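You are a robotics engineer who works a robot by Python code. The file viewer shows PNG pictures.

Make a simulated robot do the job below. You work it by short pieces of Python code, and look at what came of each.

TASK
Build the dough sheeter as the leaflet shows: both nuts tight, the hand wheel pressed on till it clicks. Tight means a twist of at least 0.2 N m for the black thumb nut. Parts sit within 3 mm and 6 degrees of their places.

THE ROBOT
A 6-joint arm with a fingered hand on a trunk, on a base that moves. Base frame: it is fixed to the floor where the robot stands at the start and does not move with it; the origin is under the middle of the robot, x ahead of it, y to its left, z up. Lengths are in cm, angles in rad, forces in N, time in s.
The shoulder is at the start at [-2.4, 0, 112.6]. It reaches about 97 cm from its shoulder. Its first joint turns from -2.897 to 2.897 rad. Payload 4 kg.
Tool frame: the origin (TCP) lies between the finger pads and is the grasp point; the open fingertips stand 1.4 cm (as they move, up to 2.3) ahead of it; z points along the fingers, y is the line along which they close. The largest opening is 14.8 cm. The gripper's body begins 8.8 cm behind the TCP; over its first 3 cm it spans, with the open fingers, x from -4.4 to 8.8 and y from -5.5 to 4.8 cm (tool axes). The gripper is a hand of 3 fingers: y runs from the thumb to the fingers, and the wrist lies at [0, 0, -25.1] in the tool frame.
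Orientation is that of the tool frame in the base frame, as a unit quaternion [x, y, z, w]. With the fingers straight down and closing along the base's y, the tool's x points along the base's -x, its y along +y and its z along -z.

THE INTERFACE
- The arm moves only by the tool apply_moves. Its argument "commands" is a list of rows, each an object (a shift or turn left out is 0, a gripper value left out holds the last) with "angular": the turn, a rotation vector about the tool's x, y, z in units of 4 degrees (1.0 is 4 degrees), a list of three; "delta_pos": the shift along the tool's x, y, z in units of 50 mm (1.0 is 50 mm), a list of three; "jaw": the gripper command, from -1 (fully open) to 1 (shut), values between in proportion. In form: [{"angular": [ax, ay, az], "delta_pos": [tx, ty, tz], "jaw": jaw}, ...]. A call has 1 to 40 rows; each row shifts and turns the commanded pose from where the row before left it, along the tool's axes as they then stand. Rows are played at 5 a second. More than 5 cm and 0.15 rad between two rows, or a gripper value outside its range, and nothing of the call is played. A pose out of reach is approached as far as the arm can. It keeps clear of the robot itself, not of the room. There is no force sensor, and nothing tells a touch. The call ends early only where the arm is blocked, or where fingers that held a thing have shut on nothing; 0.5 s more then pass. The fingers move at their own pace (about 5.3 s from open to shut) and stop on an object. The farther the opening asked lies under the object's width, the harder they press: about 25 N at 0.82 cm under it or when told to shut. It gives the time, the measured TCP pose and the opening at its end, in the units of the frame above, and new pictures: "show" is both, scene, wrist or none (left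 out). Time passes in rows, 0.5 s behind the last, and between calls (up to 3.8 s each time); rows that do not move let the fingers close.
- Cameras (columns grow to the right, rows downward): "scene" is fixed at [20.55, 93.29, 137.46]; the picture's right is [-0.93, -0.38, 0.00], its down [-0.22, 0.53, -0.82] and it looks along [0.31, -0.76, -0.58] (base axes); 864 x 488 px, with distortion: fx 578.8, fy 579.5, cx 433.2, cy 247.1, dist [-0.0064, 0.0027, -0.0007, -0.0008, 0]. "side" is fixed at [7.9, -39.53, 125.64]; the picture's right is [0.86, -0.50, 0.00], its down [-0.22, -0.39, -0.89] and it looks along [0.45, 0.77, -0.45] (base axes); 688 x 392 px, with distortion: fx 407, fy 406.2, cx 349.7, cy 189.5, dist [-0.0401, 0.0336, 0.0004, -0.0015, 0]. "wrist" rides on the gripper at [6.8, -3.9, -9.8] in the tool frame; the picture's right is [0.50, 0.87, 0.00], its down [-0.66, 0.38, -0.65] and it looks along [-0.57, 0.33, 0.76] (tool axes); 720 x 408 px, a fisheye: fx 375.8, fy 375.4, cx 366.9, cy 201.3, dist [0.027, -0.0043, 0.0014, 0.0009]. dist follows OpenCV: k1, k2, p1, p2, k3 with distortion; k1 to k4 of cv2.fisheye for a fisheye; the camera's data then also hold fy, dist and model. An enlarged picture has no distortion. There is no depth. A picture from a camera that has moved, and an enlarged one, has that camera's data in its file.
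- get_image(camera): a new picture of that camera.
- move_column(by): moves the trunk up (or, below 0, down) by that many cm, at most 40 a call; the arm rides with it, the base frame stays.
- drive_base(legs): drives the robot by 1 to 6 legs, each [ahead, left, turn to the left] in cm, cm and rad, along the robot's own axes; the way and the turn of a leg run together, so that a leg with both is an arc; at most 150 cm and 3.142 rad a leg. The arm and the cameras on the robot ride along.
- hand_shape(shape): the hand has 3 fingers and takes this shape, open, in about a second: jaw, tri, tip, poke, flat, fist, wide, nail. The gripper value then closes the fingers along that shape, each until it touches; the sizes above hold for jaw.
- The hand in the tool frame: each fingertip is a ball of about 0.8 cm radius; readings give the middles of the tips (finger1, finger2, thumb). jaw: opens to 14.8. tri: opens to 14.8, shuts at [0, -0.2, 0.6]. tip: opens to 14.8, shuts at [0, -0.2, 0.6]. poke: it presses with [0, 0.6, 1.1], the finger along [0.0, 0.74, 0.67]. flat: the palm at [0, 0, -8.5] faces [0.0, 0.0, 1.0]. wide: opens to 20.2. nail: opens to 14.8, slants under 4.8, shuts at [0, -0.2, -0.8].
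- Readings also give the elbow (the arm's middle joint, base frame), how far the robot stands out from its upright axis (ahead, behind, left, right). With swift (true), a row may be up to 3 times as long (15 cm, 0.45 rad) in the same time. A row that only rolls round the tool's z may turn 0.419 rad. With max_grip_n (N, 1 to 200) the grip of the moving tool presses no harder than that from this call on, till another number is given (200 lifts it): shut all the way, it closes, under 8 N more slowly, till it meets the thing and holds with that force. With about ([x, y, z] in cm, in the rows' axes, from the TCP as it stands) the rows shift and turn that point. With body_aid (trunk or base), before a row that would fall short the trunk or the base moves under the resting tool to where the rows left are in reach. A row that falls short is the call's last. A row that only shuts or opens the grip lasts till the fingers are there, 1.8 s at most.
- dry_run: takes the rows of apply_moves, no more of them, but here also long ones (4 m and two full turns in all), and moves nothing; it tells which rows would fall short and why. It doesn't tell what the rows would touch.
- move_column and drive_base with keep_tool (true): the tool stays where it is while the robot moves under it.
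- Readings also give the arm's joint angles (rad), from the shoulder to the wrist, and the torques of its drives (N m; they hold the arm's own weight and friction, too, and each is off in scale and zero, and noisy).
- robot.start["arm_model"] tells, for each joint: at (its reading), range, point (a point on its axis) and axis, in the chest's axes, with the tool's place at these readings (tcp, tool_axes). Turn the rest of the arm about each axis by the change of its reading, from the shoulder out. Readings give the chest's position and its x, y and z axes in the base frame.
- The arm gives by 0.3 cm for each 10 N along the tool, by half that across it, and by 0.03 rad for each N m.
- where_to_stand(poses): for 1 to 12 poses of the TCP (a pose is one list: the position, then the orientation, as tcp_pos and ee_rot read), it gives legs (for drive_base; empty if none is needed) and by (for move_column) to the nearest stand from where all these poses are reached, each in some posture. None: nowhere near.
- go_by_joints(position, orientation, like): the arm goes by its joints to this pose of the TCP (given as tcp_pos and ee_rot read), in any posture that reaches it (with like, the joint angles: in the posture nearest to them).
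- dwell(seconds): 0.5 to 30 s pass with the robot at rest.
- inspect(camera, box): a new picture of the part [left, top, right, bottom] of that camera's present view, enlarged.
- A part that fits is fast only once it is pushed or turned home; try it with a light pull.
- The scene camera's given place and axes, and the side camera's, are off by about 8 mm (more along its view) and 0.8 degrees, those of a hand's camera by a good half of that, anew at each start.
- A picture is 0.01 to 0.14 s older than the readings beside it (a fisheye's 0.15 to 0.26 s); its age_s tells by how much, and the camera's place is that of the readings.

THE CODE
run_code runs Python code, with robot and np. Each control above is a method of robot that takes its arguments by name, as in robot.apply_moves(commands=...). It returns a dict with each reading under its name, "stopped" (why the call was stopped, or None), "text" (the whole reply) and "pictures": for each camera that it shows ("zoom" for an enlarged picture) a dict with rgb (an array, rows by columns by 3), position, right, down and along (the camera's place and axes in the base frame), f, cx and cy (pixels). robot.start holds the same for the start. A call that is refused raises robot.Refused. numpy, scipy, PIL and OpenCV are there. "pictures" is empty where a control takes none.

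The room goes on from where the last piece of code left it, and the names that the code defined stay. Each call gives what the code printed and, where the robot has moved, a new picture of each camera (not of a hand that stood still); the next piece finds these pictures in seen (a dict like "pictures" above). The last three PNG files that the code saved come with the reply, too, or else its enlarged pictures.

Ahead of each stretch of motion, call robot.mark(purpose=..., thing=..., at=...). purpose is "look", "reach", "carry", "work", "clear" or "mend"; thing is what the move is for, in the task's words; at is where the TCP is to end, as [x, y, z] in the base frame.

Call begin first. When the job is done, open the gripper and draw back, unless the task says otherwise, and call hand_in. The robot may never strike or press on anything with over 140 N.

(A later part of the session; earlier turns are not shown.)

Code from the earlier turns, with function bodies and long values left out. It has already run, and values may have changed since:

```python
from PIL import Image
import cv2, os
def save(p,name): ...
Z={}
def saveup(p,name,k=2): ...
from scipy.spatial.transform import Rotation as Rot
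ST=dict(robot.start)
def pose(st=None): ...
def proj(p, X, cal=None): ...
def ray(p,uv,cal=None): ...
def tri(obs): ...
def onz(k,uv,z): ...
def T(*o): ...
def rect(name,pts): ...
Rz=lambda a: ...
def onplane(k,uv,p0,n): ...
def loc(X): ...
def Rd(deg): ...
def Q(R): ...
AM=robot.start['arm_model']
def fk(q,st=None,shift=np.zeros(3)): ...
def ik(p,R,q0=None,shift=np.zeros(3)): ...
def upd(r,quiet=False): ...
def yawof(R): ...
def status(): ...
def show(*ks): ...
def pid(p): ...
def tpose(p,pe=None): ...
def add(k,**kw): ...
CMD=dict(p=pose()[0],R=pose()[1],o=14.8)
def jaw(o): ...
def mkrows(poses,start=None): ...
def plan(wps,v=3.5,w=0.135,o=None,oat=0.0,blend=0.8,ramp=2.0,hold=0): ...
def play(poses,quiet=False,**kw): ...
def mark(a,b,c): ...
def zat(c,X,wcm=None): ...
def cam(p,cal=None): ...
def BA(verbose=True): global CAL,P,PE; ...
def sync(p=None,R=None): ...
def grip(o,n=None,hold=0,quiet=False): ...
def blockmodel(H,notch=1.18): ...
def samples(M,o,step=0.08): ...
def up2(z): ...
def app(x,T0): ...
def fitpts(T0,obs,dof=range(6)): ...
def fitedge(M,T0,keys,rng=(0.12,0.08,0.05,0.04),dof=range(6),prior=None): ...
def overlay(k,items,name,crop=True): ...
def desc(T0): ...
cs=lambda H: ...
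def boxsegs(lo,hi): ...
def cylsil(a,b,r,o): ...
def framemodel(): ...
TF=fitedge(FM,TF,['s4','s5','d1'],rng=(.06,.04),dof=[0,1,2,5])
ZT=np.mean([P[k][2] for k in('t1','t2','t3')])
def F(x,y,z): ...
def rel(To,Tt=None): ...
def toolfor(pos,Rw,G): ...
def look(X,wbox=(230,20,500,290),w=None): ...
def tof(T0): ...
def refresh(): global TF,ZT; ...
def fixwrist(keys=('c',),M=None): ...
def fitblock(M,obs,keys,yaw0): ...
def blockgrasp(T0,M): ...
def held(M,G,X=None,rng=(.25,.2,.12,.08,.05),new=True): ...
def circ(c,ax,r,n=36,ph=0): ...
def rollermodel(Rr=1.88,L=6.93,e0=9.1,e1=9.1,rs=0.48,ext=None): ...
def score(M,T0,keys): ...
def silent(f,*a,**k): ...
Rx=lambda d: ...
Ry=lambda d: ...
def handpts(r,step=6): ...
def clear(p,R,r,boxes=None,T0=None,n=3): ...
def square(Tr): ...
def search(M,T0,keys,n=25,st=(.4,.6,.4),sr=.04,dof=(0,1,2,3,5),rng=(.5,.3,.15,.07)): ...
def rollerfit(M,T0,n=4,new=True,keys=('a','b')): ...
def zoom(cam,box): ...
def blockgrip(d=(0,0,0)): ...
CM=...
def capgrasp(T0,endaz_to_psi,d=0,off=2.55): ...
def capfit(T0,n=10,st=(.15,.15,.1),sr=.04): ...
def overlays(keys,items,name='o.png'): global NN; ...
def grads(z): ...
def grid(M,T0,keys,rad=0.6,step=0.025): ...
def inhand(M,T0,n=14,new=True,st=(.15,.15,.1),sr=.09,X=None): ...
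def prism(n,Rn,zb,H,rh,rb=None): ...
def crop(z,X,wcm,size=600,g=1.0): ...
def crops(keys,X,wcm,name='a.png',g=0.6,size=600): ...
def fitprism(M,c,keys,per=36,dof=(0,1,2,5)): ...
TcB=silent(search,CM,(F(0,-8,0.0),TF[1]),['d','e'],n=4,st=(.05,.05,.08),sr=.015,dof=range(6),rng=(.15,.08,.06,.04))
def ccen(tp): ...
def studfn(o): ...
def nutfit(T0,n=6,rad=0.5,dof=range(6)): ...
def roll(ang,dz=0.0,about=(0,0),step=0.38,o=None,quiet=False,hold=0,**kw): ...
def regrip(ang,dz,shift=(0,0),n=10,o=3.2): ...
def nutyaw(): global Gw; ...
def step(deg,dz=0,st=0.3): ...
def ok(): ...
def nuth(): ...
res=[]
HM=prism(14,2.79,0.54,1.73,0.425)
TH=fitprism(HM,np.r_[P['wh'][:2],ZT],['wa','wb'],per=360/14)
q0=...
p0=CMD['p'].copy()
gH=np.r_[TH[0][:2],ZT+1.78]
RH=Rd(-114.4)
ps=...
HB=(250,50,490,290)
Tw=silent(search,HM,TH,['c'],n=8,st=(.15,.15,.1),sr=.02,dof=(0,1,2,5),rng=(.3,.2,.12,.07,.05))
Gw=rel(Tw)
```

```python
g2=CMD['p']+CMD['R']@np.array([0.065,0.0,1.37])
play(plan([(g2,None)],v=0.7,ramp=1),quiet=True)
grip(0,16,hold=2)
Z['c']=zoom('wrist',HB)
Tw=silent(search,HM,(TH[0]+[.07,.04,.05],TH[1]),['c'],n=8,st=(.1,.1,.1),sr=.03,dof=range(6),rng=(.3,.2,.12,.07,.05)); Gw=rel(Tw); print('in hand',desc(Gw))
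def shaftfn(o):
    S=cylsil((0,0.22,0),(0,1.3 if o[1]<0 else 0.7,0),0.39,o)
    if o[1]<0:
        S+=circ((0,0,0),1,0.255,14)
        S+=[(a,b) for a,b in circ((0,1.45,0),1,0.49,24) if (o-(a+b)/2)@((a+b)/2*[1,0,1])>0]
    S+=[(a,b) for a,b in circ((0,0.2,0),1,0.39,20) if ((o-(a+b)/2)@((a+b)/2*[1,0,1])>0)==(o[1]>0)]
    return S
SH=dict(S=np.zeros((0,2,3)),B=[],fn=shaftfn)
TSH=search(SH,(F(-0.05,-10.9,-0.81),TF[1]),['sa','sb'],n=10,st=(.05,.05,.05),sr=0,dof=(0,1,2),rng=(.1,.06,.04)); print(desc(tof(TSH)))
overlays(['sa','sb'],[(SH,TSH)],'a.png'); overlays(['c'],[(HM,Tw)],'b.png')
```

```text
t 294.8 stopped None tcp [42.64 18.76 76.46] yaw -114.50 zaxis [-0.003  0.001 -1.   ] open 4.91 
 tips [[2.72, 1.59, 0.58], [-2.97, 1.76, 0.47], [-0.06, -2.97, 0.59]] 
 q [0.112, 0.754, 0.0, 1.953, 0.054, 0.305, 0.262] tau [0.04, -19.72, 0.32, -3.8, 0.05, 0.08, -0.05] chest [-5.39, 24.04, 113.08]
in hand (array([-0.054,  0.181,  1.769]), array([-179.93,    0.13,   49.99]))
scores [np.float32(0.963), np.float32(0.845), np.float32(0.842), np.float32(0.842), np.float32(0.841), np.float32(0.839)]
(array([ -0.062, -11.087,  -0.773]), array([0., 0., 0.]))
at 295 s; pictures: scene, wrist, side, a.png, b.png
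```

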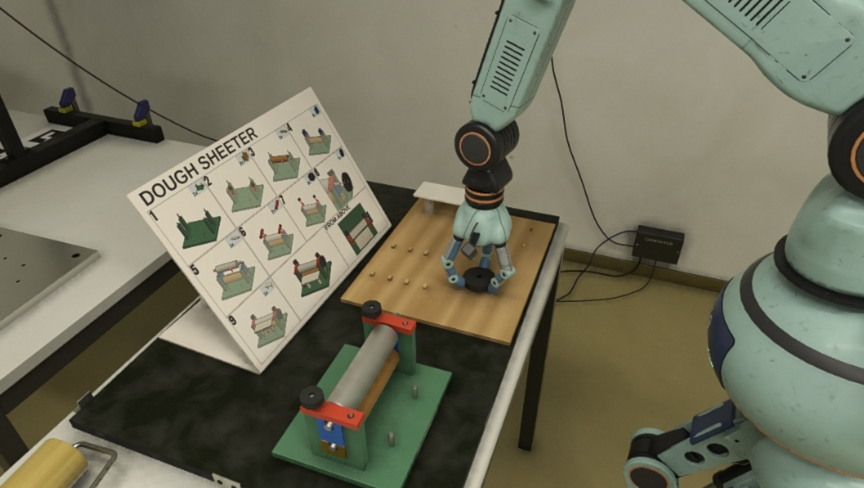

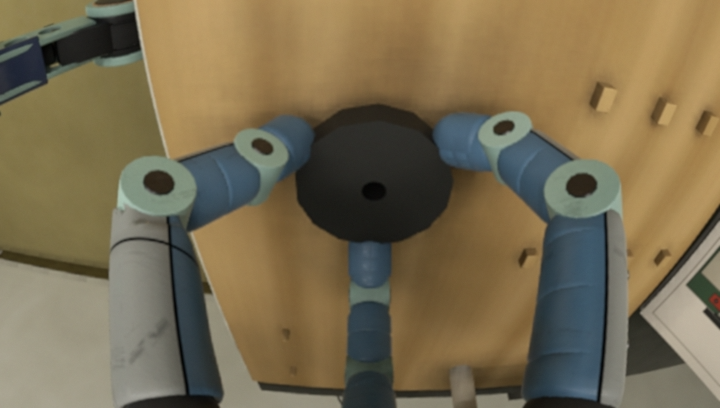

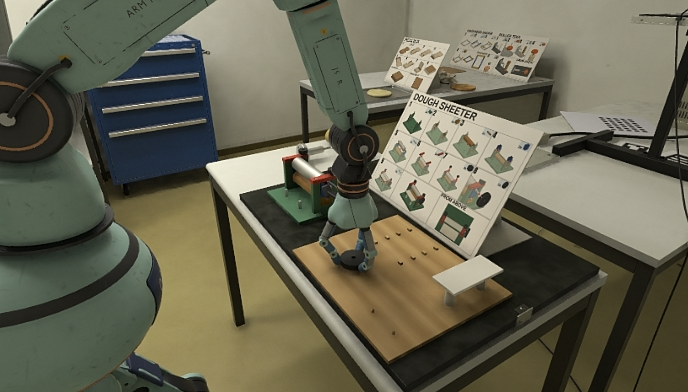

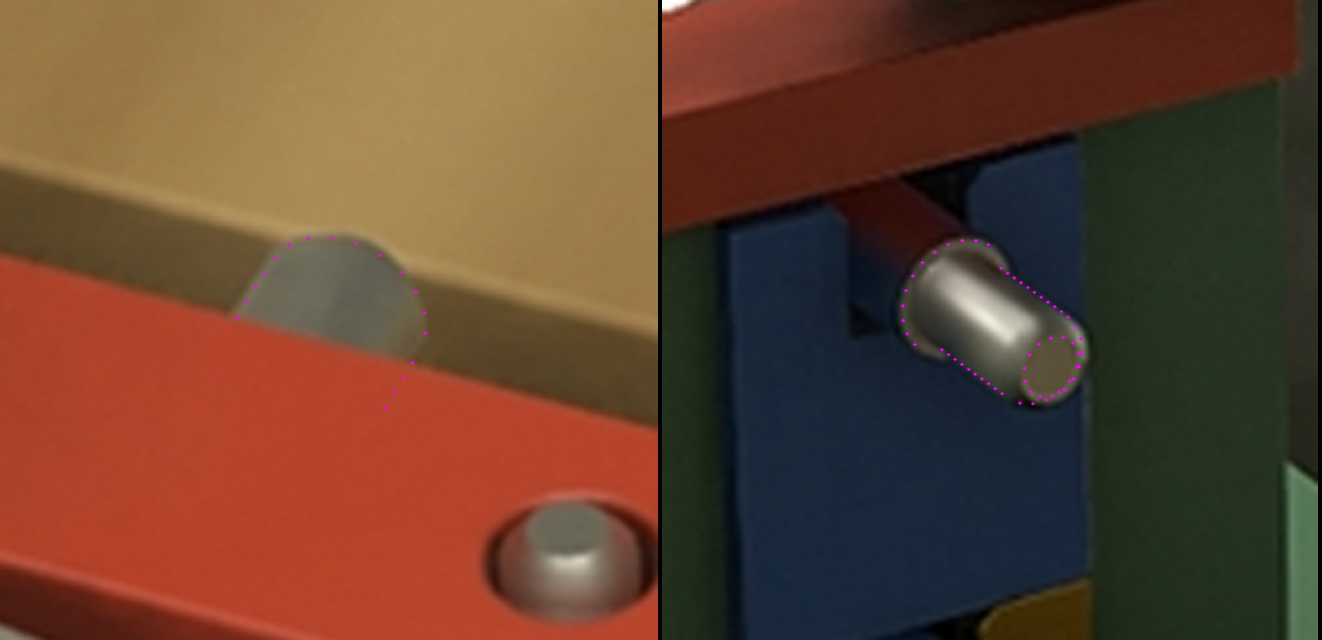

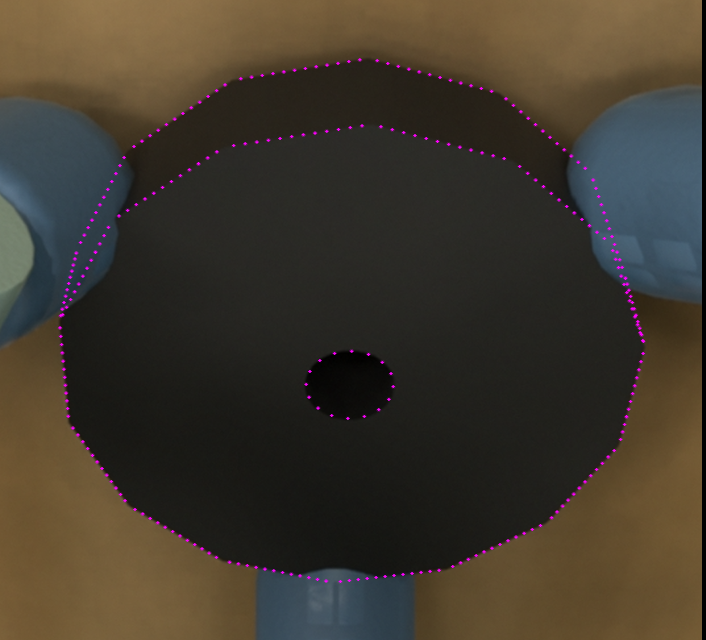

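```python
RX=Rot.from_rotvec(TF[1][:,0]*np.pi/2).as_matrix(); RW=RX@TH[1]
SX,SZ=-0.06,-0.785
pt,Rt=toolfor(F(SX,-12.2,SZ),RW,Gw); p0=CMD['p'].copy()
Rm=lambda s: Rot.from_rotvec(TF[1][:,0]*s*np.pi/2).as_matrix()@RH
ps=plan([(p0+[0,0,1.5],None,1.0),(p0+[0.5,1.5,6],Rm(0.12)),(pt+TF[1]@np.array([-1,-6,1.5]),Rm(0.75)),(pt-2*TF[1][:,1],Rt),(pt,Rt,1.0)],w=0.125,hold=2)
print(len(ps),robot.dry_run(commands=mkrows(ps))['text'][:200])
print(min(min((q+R@c)[2]-rad for c,rad,nm in handpts(3.3)) for q,R,_ in ps[3:]),clear(pt,Rt,3.3))
mark('carry','hand wheel',pt)
play(ps)
def wheelfit(n=5):
    global Gw
    T0=(CMD['p']+CMD['R']@Gw[0],CMD['R']@Gw[1])
    look(T0[0],wbox=HB); Z['f']=zoom('wrist',(230,0,510,180))
    Tw=silent(search,HM,T0,['c'],n=n,st=(.1,.1,.1),sr=.03,dof=range(6),rng=(.3,.2,.12,.07,.05)); Gw=rel(Tw)
    print('wrist frame',tof(Tw)[0].round(3),'axis',tof(Tw)[1][:,2].round(3),'hand',desc(Gw)); return Tw
Tw=wheelfit(); overlays(['a','b'],[(HM,Tw)],'a.png'); Image.fromarray(Z['f']['rgb']).save('b.png')
```

```text
21 every row is in reach
fingertips at the last pose, as now bent (base frame): [[50.8, 36.2, 84.2], [48.2, 35.9, 79.1], [45.4, 35.9, 83.9]]
75.73885964079332 [('th link2', 4.06), ('f2 link2', 4.07), ('f1 link2', 4.09)]
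t 299.1 stopped None tcp [48.19 35.45 82.45] yaw -177.25 zaxis [-0.048  0.999 -0.   ] open 4.91 
 tips [[2.9, 1.6, 0.47], [-2.97, 1.76, 0.47], [-0.06, -2.97, 0.59]] 
 q [0.239, 1.319, 0.0, 1.333, 1.312, 1.698, -0.731] tau [0.53, -23.7, -0.12, -3.4, 0.35, 1.16, -0.07] chest [-5.39, 24.04, 113.08]
 rows 21 err [ 0.016 -0.104 -0.159] [ 0.058  0.474 -0.006]
wrist frame [ -0.071 -12.208  -0.777] axis [ 0.001 -1.    -0.004] hand (array([-0.052,  0.167,  1.761]), array([-179.71,    0.13,   50.29]))
at 299 s; pictures: scene, wrist, side, a.png, b.png
```

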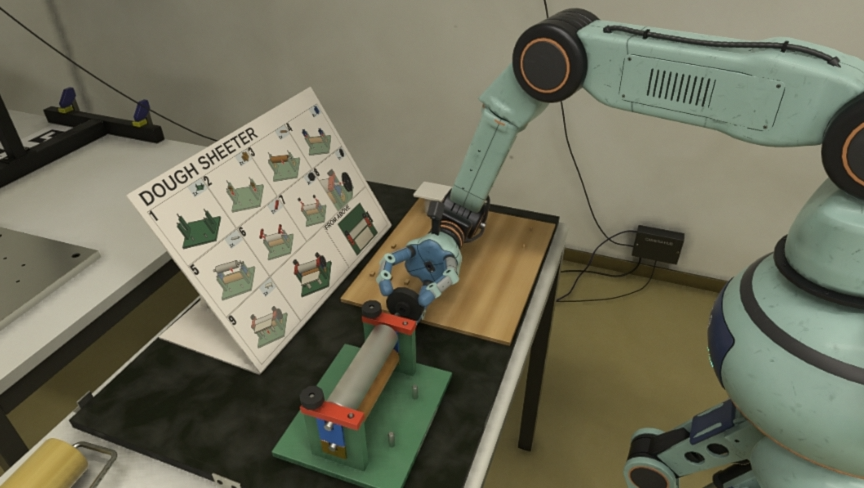

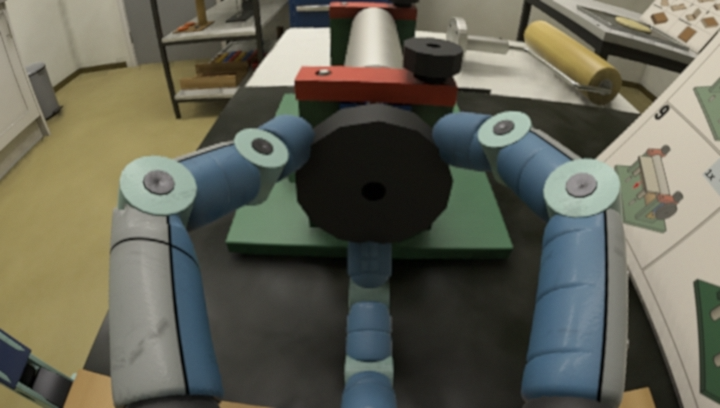

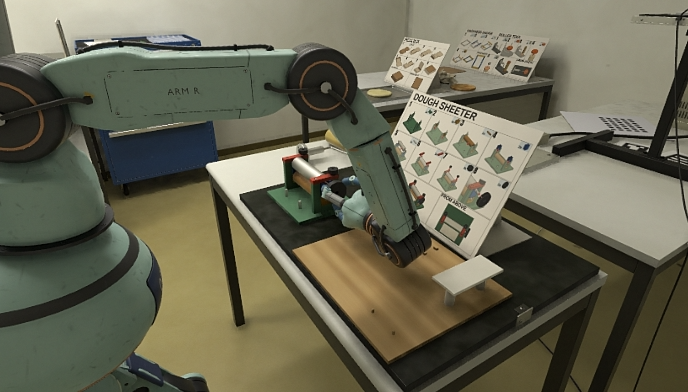

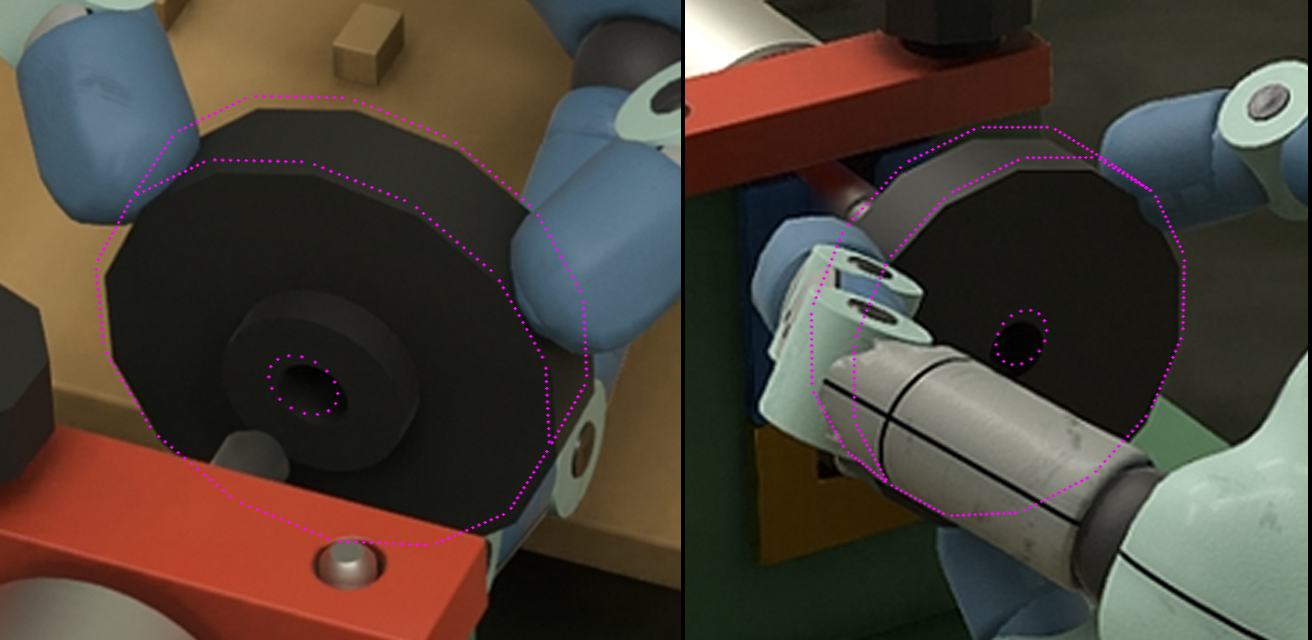

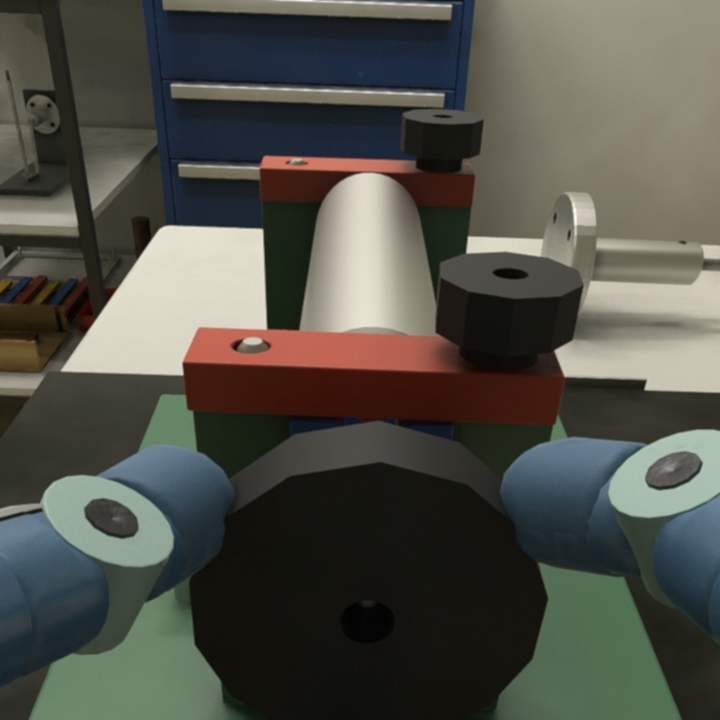

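```python
def wheelfix(T0,rad=0.4):
    Tf=grid(HM,T0,['a','b'],rad=rad); Tf=silent(search,HM,Tf,['a','b'],n=5,st=(.02,.02,.02),sr=.01,dof=range(6),rng=(.1,.07,.05,.04))
    print('fixed frame',tof(Tf)[0].round(3),'axis',tof(Tf)[1][:,2].round(3)); overlays(['a','b'],[(HM,Tf)],'a.png'); return Tf
Tf=wheelfix(Tw)
TcB=silent(fitedge,CM,TcB,['sa','sb2'],rng=(.12,.06,.04),dof=range(6)); print('capB',desc(tof(TcB)))
```

```text
fixed frame [ -0.155 -12.226  -0.947] axis [-0.004 -1.     0.001]
capB (array([-0.044, -7.996, -0.031]), array([-0.47, -0.36, -1.71]))
at 299 s; pictures: a.png
```

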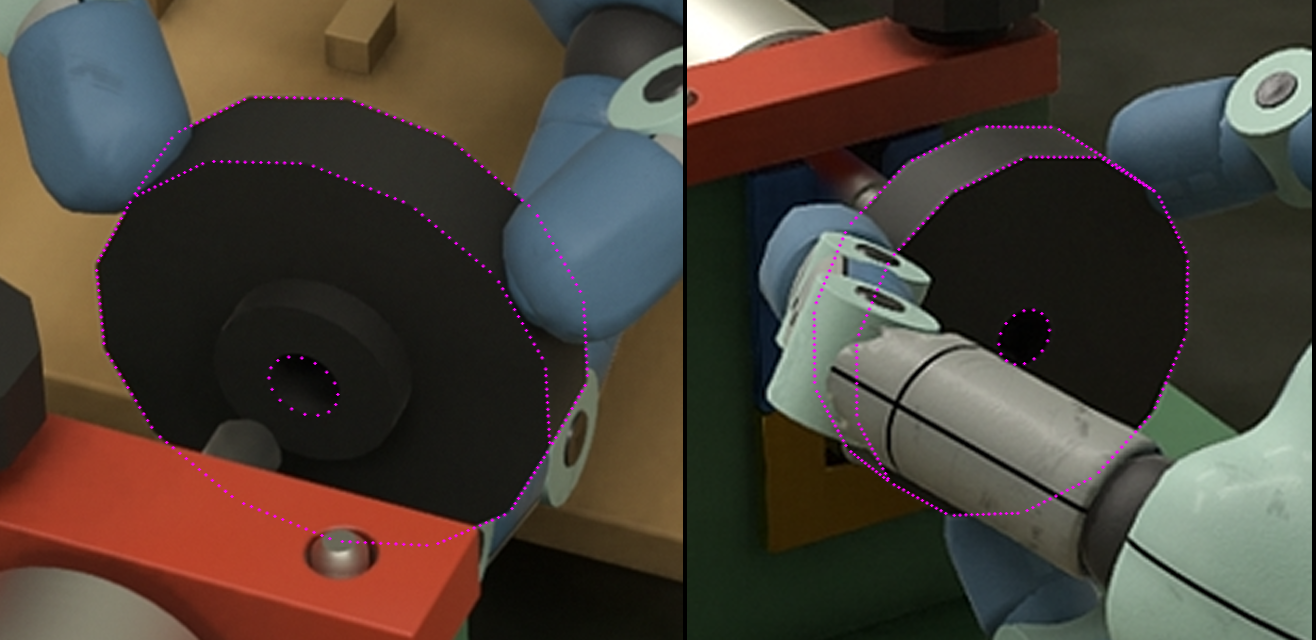

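```python
ey=TF[1][:,1]; tau0=np.array(ST['joint torques'])
def wrench(tau,tau0):
    q=np.array(ST['joint angles']); p,R,_=fk(q); J=[]; idx=[0,1,3,4,5,6]
    for i in idx:
        d=np.zeros(7); d[i]=1e-4; p2,R2,_=fk(q+d); J.append(np.r_[(p2-p)/100,Rot.from_matrix(R2@R.T).as_rotvec()]/1e-4)
    J=np.array(J); w=np.array([1/.4,1/.5,1/.3,1/.08,1/.08,1/.05])
    f=np.linalg.lstsq(J[:,:3]*w[:,None],(np.array(tau)-tau0)[idx]*w,rcond=None)[0]
    return (f@TF[1]).round(1)
p=CMD['p']+TF[1]@np.array([0.095,0,0.165])
mark('work','hand wheel',p+2.9*ey)
play([(p+d*ey,CMD['R'],None) for d in (0.3,0.65,0.95,1.2,1.45,1.65,1.65)])
print('force',wrench(ST['joint torques'],tau0))
Tw=wheelfit(); Tf=wheelfix(Tw)
```

```text
t 300.7 stopped None tcp [48.11 36.99 82.71] yaw -177.25 zaxis [-0.048  0.999 -0.   ] open 4.91 
 tips [[2.9, 1.6, 0.47], [-2.97, 1.76, 0.47], [-0.06, -2.97, 0.59]] 
 q [0.209, 1.309, 0.0, 1.353, 1.337, 1.682, -0.737] tau [0.44, -23.41, 0.02, -3.78, 0.39, 1.14, -0.07] chest [-5.39, 24.05, 113.08]
 rows 7 err [-0.084 -0.217 -0.064] [ 0.058  0.474 -0.006]
force [ 0.2  0.1 -0.1]
wrist frame [  0.02  -10.569  -0.605] axis [ 0.002 -1.    -0.004] hand (array([-0.047,  0.16 ,  1.75 ]), array([-179.66,    0.06,   50.31]))
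fixed frame [ -0.029 -10.607  -0.792] axis [-0.002 -1.    -0.   ]
at 301 s; pictures: scene, wrist, side, a.png
```

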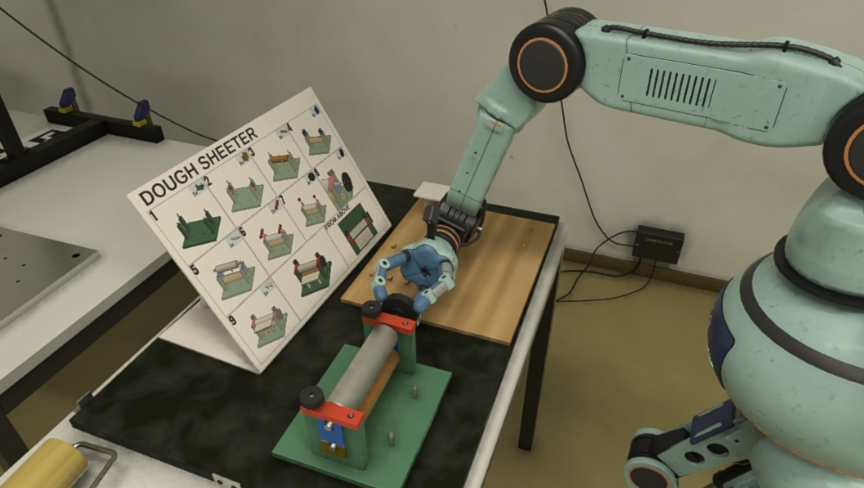

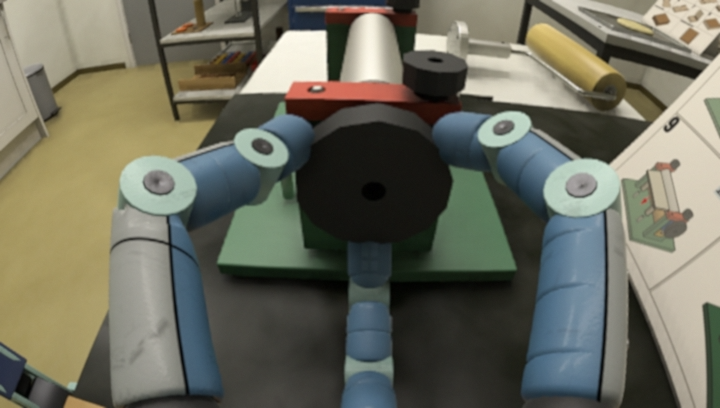

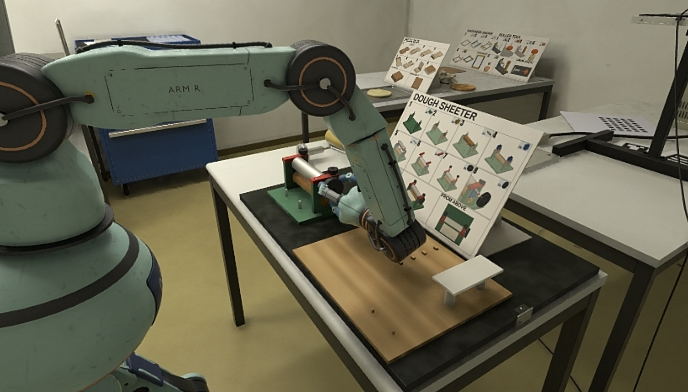

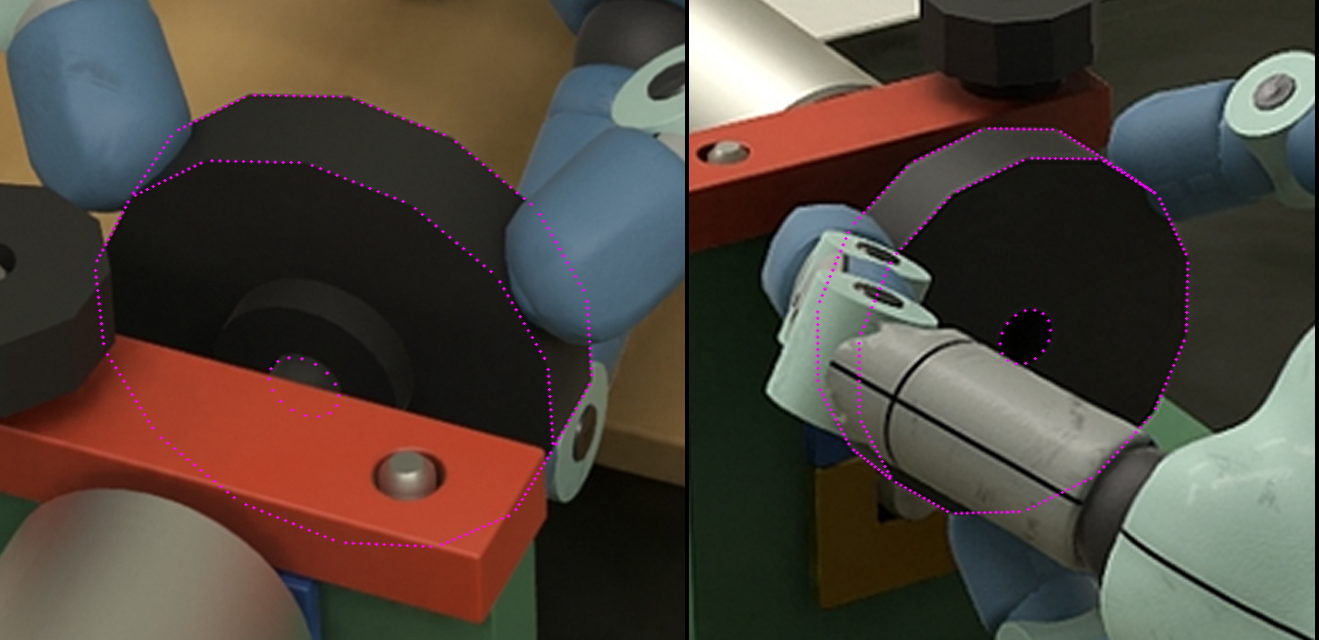

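```python
tau0=(tau0+np.array(ST['joint torques']))/2
Z['r0']=zat('scene',F(0,9,-0.8))
def shift_of(k0,k1,X,half):
    u=(proj(Z[k0],X)+.5)/2; x,y=int(u[0]),int(u[1]); a=cv2.cvtColor(Z[k0]['rgb'].astype(np.uint8),cv2.COLOR_RGB2GRAY).astype(np.float32); b=cv2.cvtColor(Z[k1]['rgb'].astype(np.uint8),cv2.COLOR_RGB2GRAY).astype(np.float32)
    m=20; A=cv2.resize(a[y-half:y+half,x-half:x+half],None,fx=4,fy=4,interpolation=cv2.INTER_CUBIC); B=cv2.resize(b[y-half-m:y+half+m,x-half-m:x+half+m],None,fx=4,fy=4,interpolation=cv2.INTER_CUBIC)
    _,s,_,l=cv2.minMaxLoc(cv2.matchTemplate(B,A,cv2.TM_CCOEFF_NORMED)); d=np.array(l)/4-m
    J=np.stack([(proj(Z[k0],X+TF[1][:,i])-proj(Z[k0],X))/2 for i in (0,1)],1); return np.linalg.solve(J,d).round(3)
def report():
    global Tw,Tf
    print('force',wrench(ST['joint torques'],tau0),'open',ST['opening'],'cmd y',tof((CMD['p'],CMD['R']))[0][1].round(2))
    Tw=wheelfit(); Tf=wheelfix((Tf[0],Tw[1]),0.6) if False else wheelfix((F(-0.05,np.clip(tof(Tw)[0][1],-11,-9.7),-0.79),Tw[1]),0.55); Z['r1']=zat('scene',F(0,9,-0.8))
    print(' roller shift',shift_of('r0','r1',F(0.1,9.15,-0.8),17),'frame shift',shift_of('r0','r1',F(-2.4,8,1),50))
p=CMD['p']-0.02*TF[1][:,0]
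play([(p+d*ey,CMD['R'],None) for d in (0.25,0.5,0.75,0.95,1.1,1.2,1.2)],quiet=True); report()
crops(['r0','r1'],F(0,8.5,-0.3),6,'b.png',size=700,g=0.8)
```

```text
force [-0.5  3.5  2. ] open 4.91 cmd y -11.12
wrist frame [ 0.014 -9.395 -0.603] axis [-0.004 -1.    -0.005] hand (array([-0.04 ,  0.171,  1.724]), array([-179.7 ,    0.41,   50.12]))
fixed frame [-0.056 -9.502 -0.789] axis [-0.008 -1.     0.   ]
 roller shift [0.001 0.036] frame shift [-0.  0.]
at 302 s; pictures: scene, wrist, side, a.png, b.png
```

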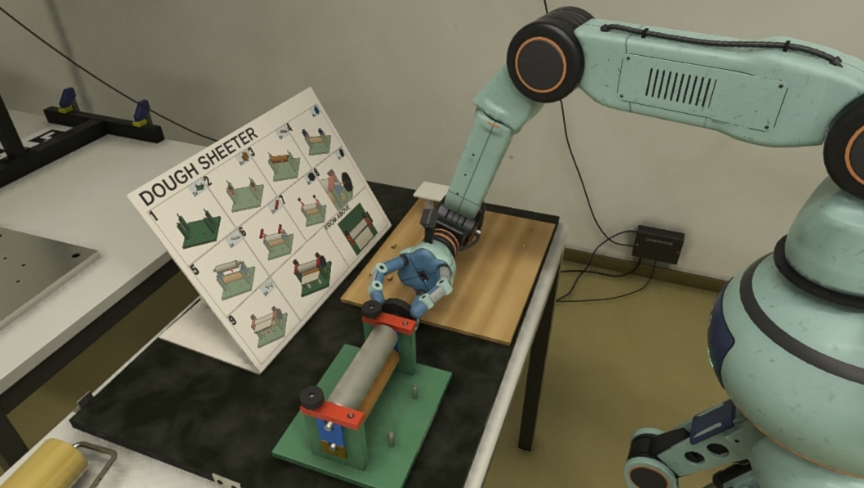

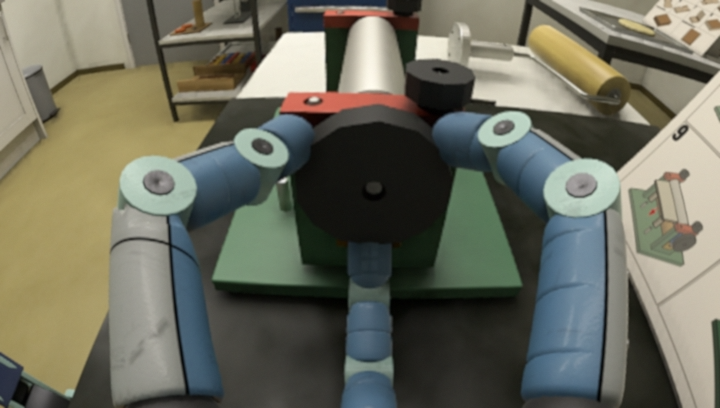

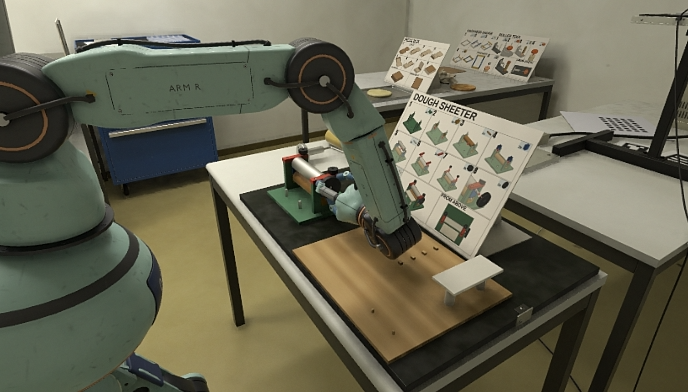

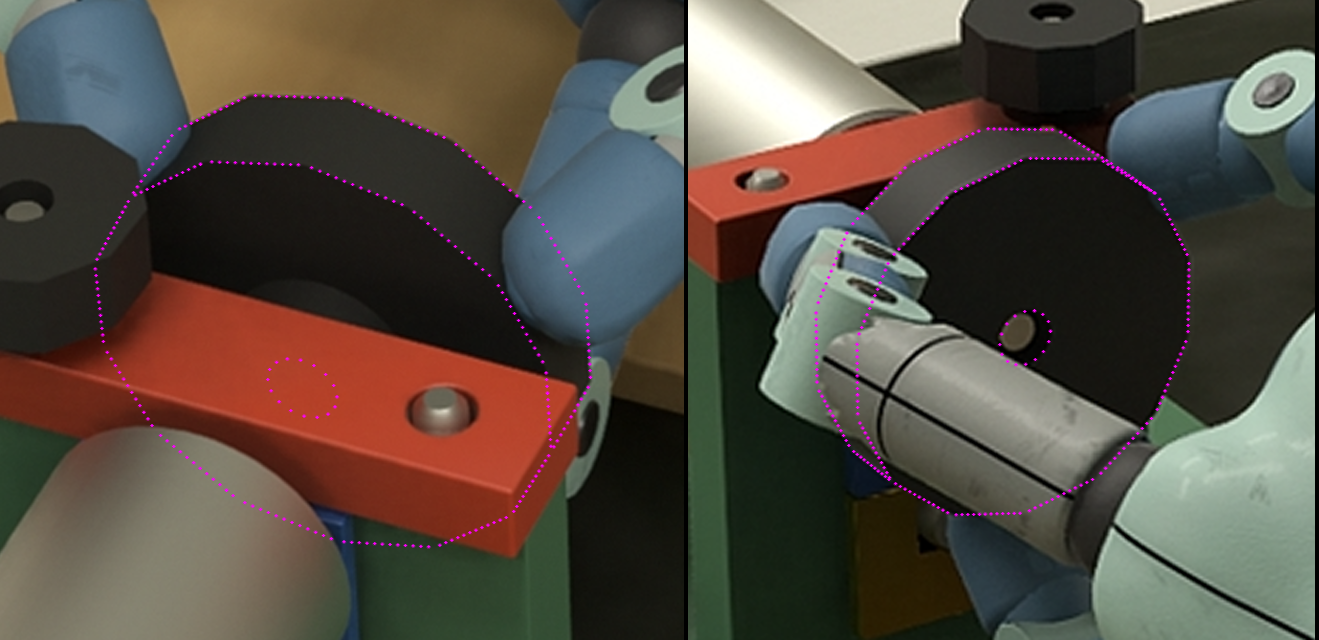

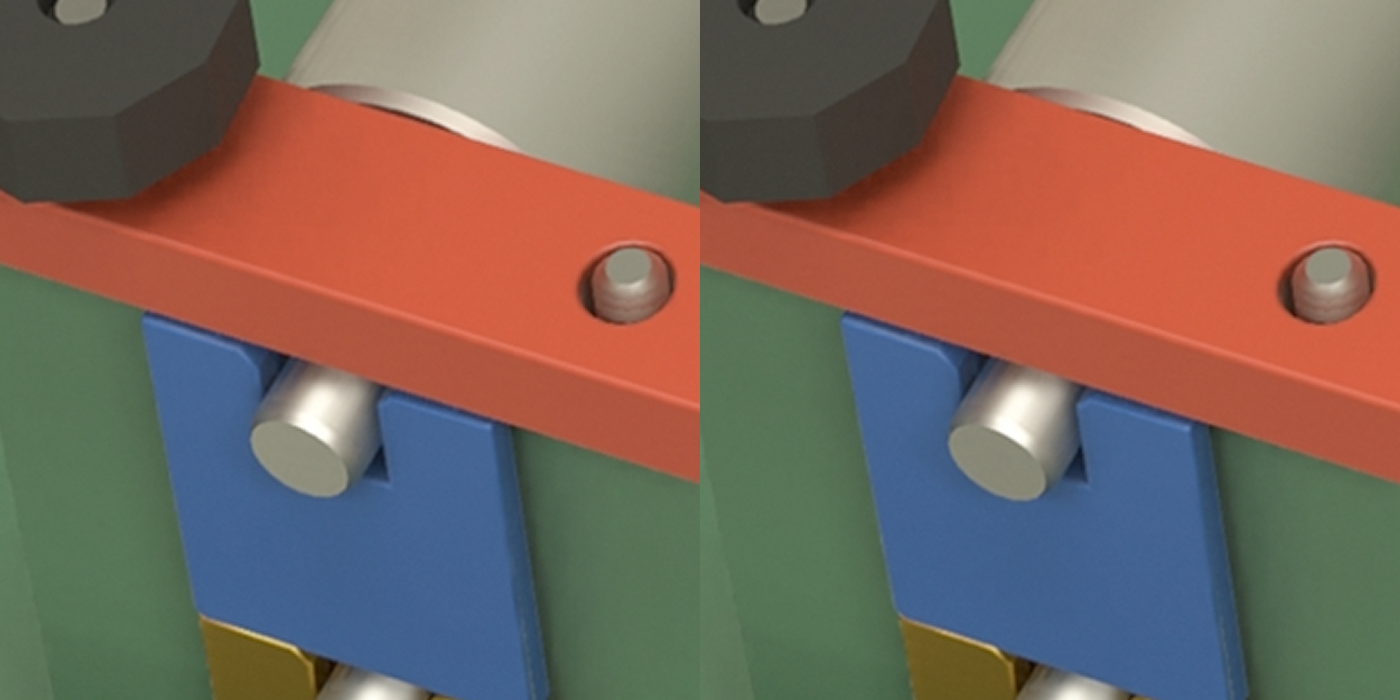

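```python
Z['b0']=Z['b']; p=CMD['p']-0.02*TF[1][:,2]
play([(p+d*ey,CMD['R'],None) for d in (0.17,0.33,0.45,0.45)],quiet=True); report()
crops(['b0','b'],F(-0.05,-11.2,-0.8),3,'b.png',size=700,g=0.5)
```

```text
force [-0.3 11.4  0.9] open 4.91 cmd y -10.67
wrist frame [ 0.031 -8.996 -0.629] axis [-0.004 -1.    -0.004] hand (array([-0.037,  0.189,  1.673]), array([-179.73,    0.39,   50.11]))
fixed frame [-0.006 -9.49  -0.803] axis [-0.005 -1.    -0.001]
 roller shift [-0.011  0.05 ] frame shift [-0.  0.]
at 303 s; pictures: scene, wrist, side, a.png, b.png
```

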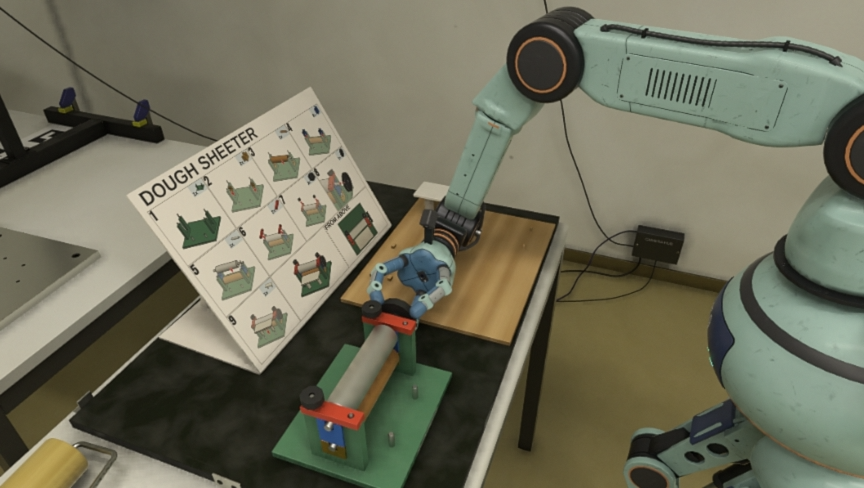

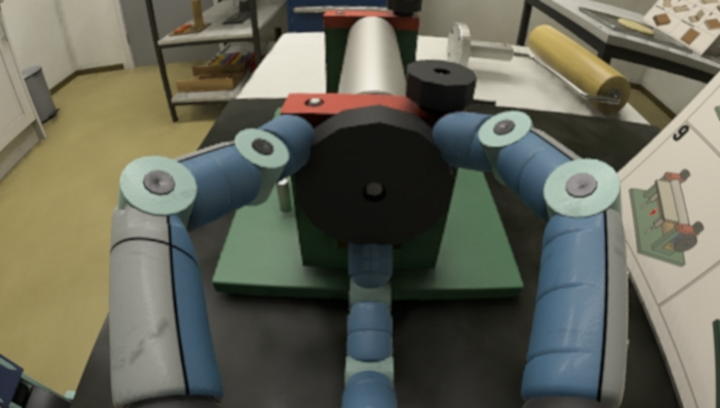

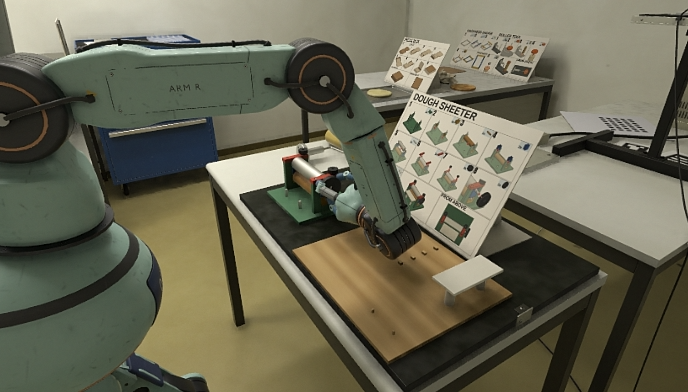

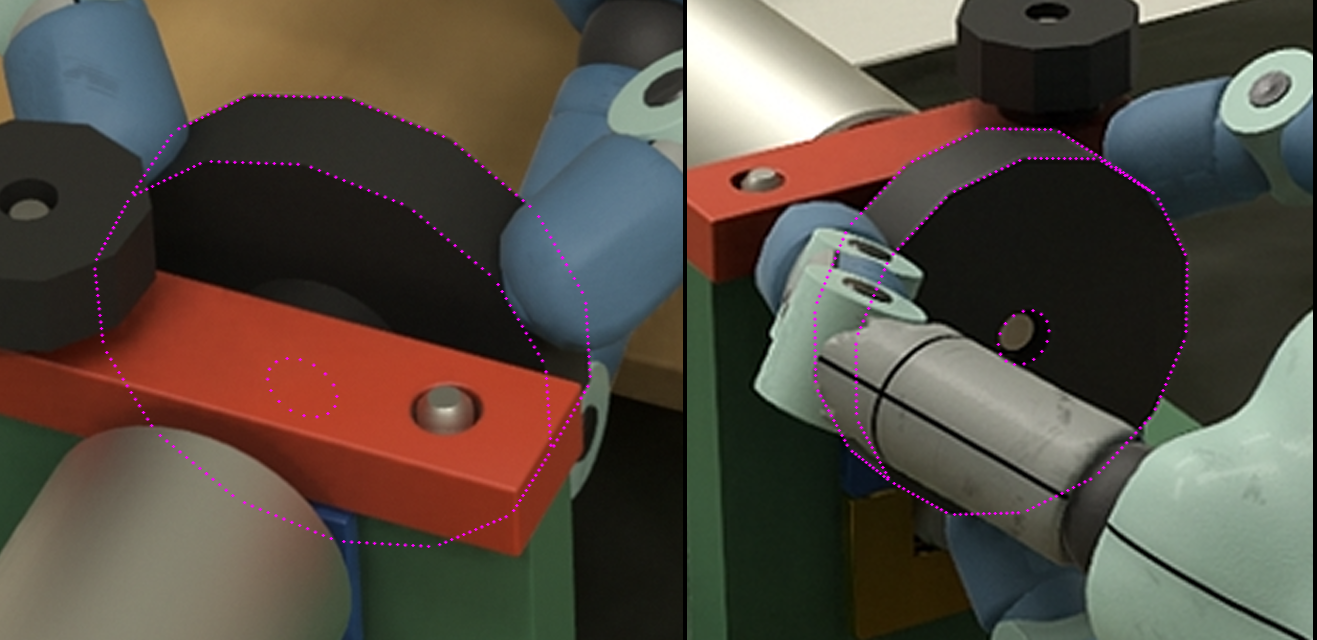

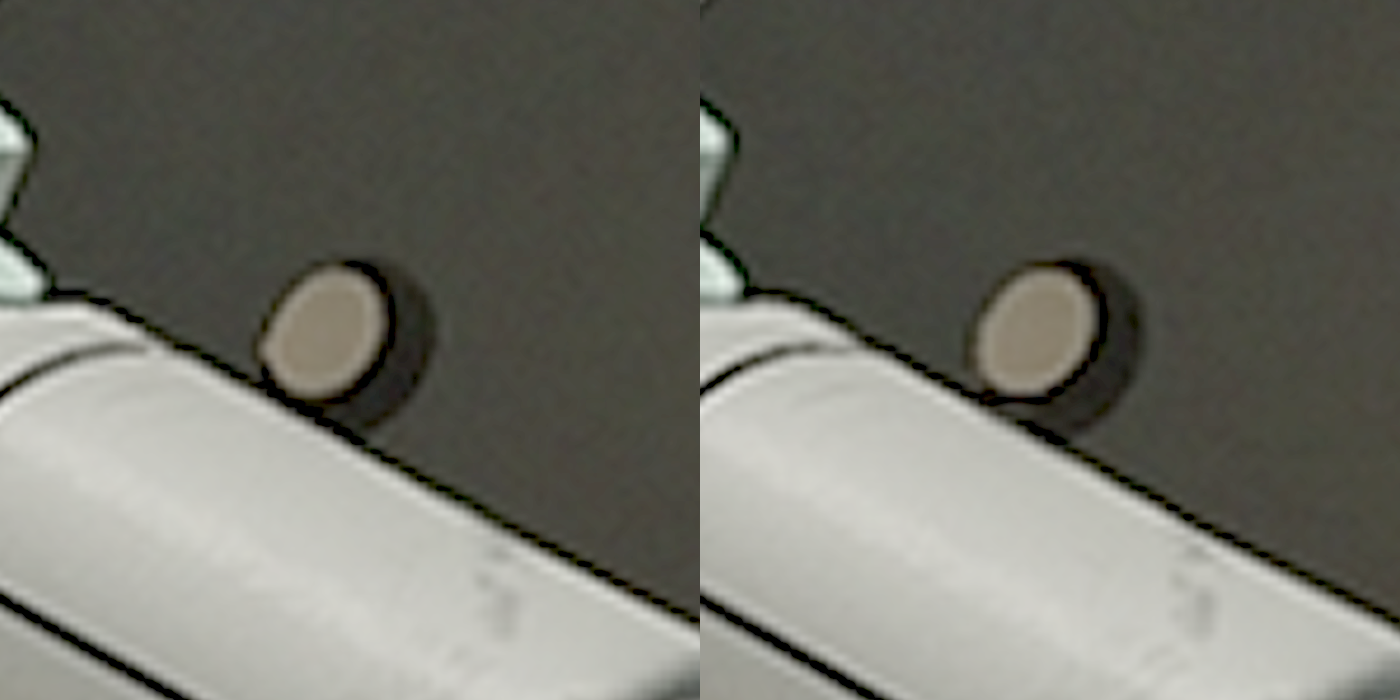

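```python
for L in (1.45,1.5,1.55,1.6,1.65,1.7):
    M=dict(S=np.array([(a,b) for a,b in circ((0,L,0),1,0.49,36) if np.array([-0.5,0,0.5])@((a+b)/2*[1,0,1])>-0.1]),B=[]); print(L,score(M,TSH,['sb']))
p=CMD['p']-0.03*TF[1][:,0]
play([(p+d*ey,CMD['R'],None) for d in (0.2,0.38,0.52,0.52)],quiet=True,max_grip_n=22); report()
crops(['b0','b'],F(-0.05,-11.2,-0.8),3,'b.png',size=700,g=0.5)
```

```text
1.45 1.6103914
1.5 1.7197793
1.55 1.4630895
1.6 1.0589381
1.65 0.86754864
1.7 0.7751085
force [ 0.1 19.1  0.8] open 4.96 cmd y -10.15
wrist frame [-0.011 -8.569 -0.639] axis [ 0.004 -1.    -0.002] hand (array([-0.051,  0.183,  1.58 ]), array([-179.78,   -0.09,   50.01]))
fixed frame [ 0.046 -9.47  -0.799] axis [-0.003 -1.    -0.004]
 roller shift [-0.018  0.053] frame shift [-0.  0.]
at 304 s; pictures: scene, wrist, side, a.png, b.png
```

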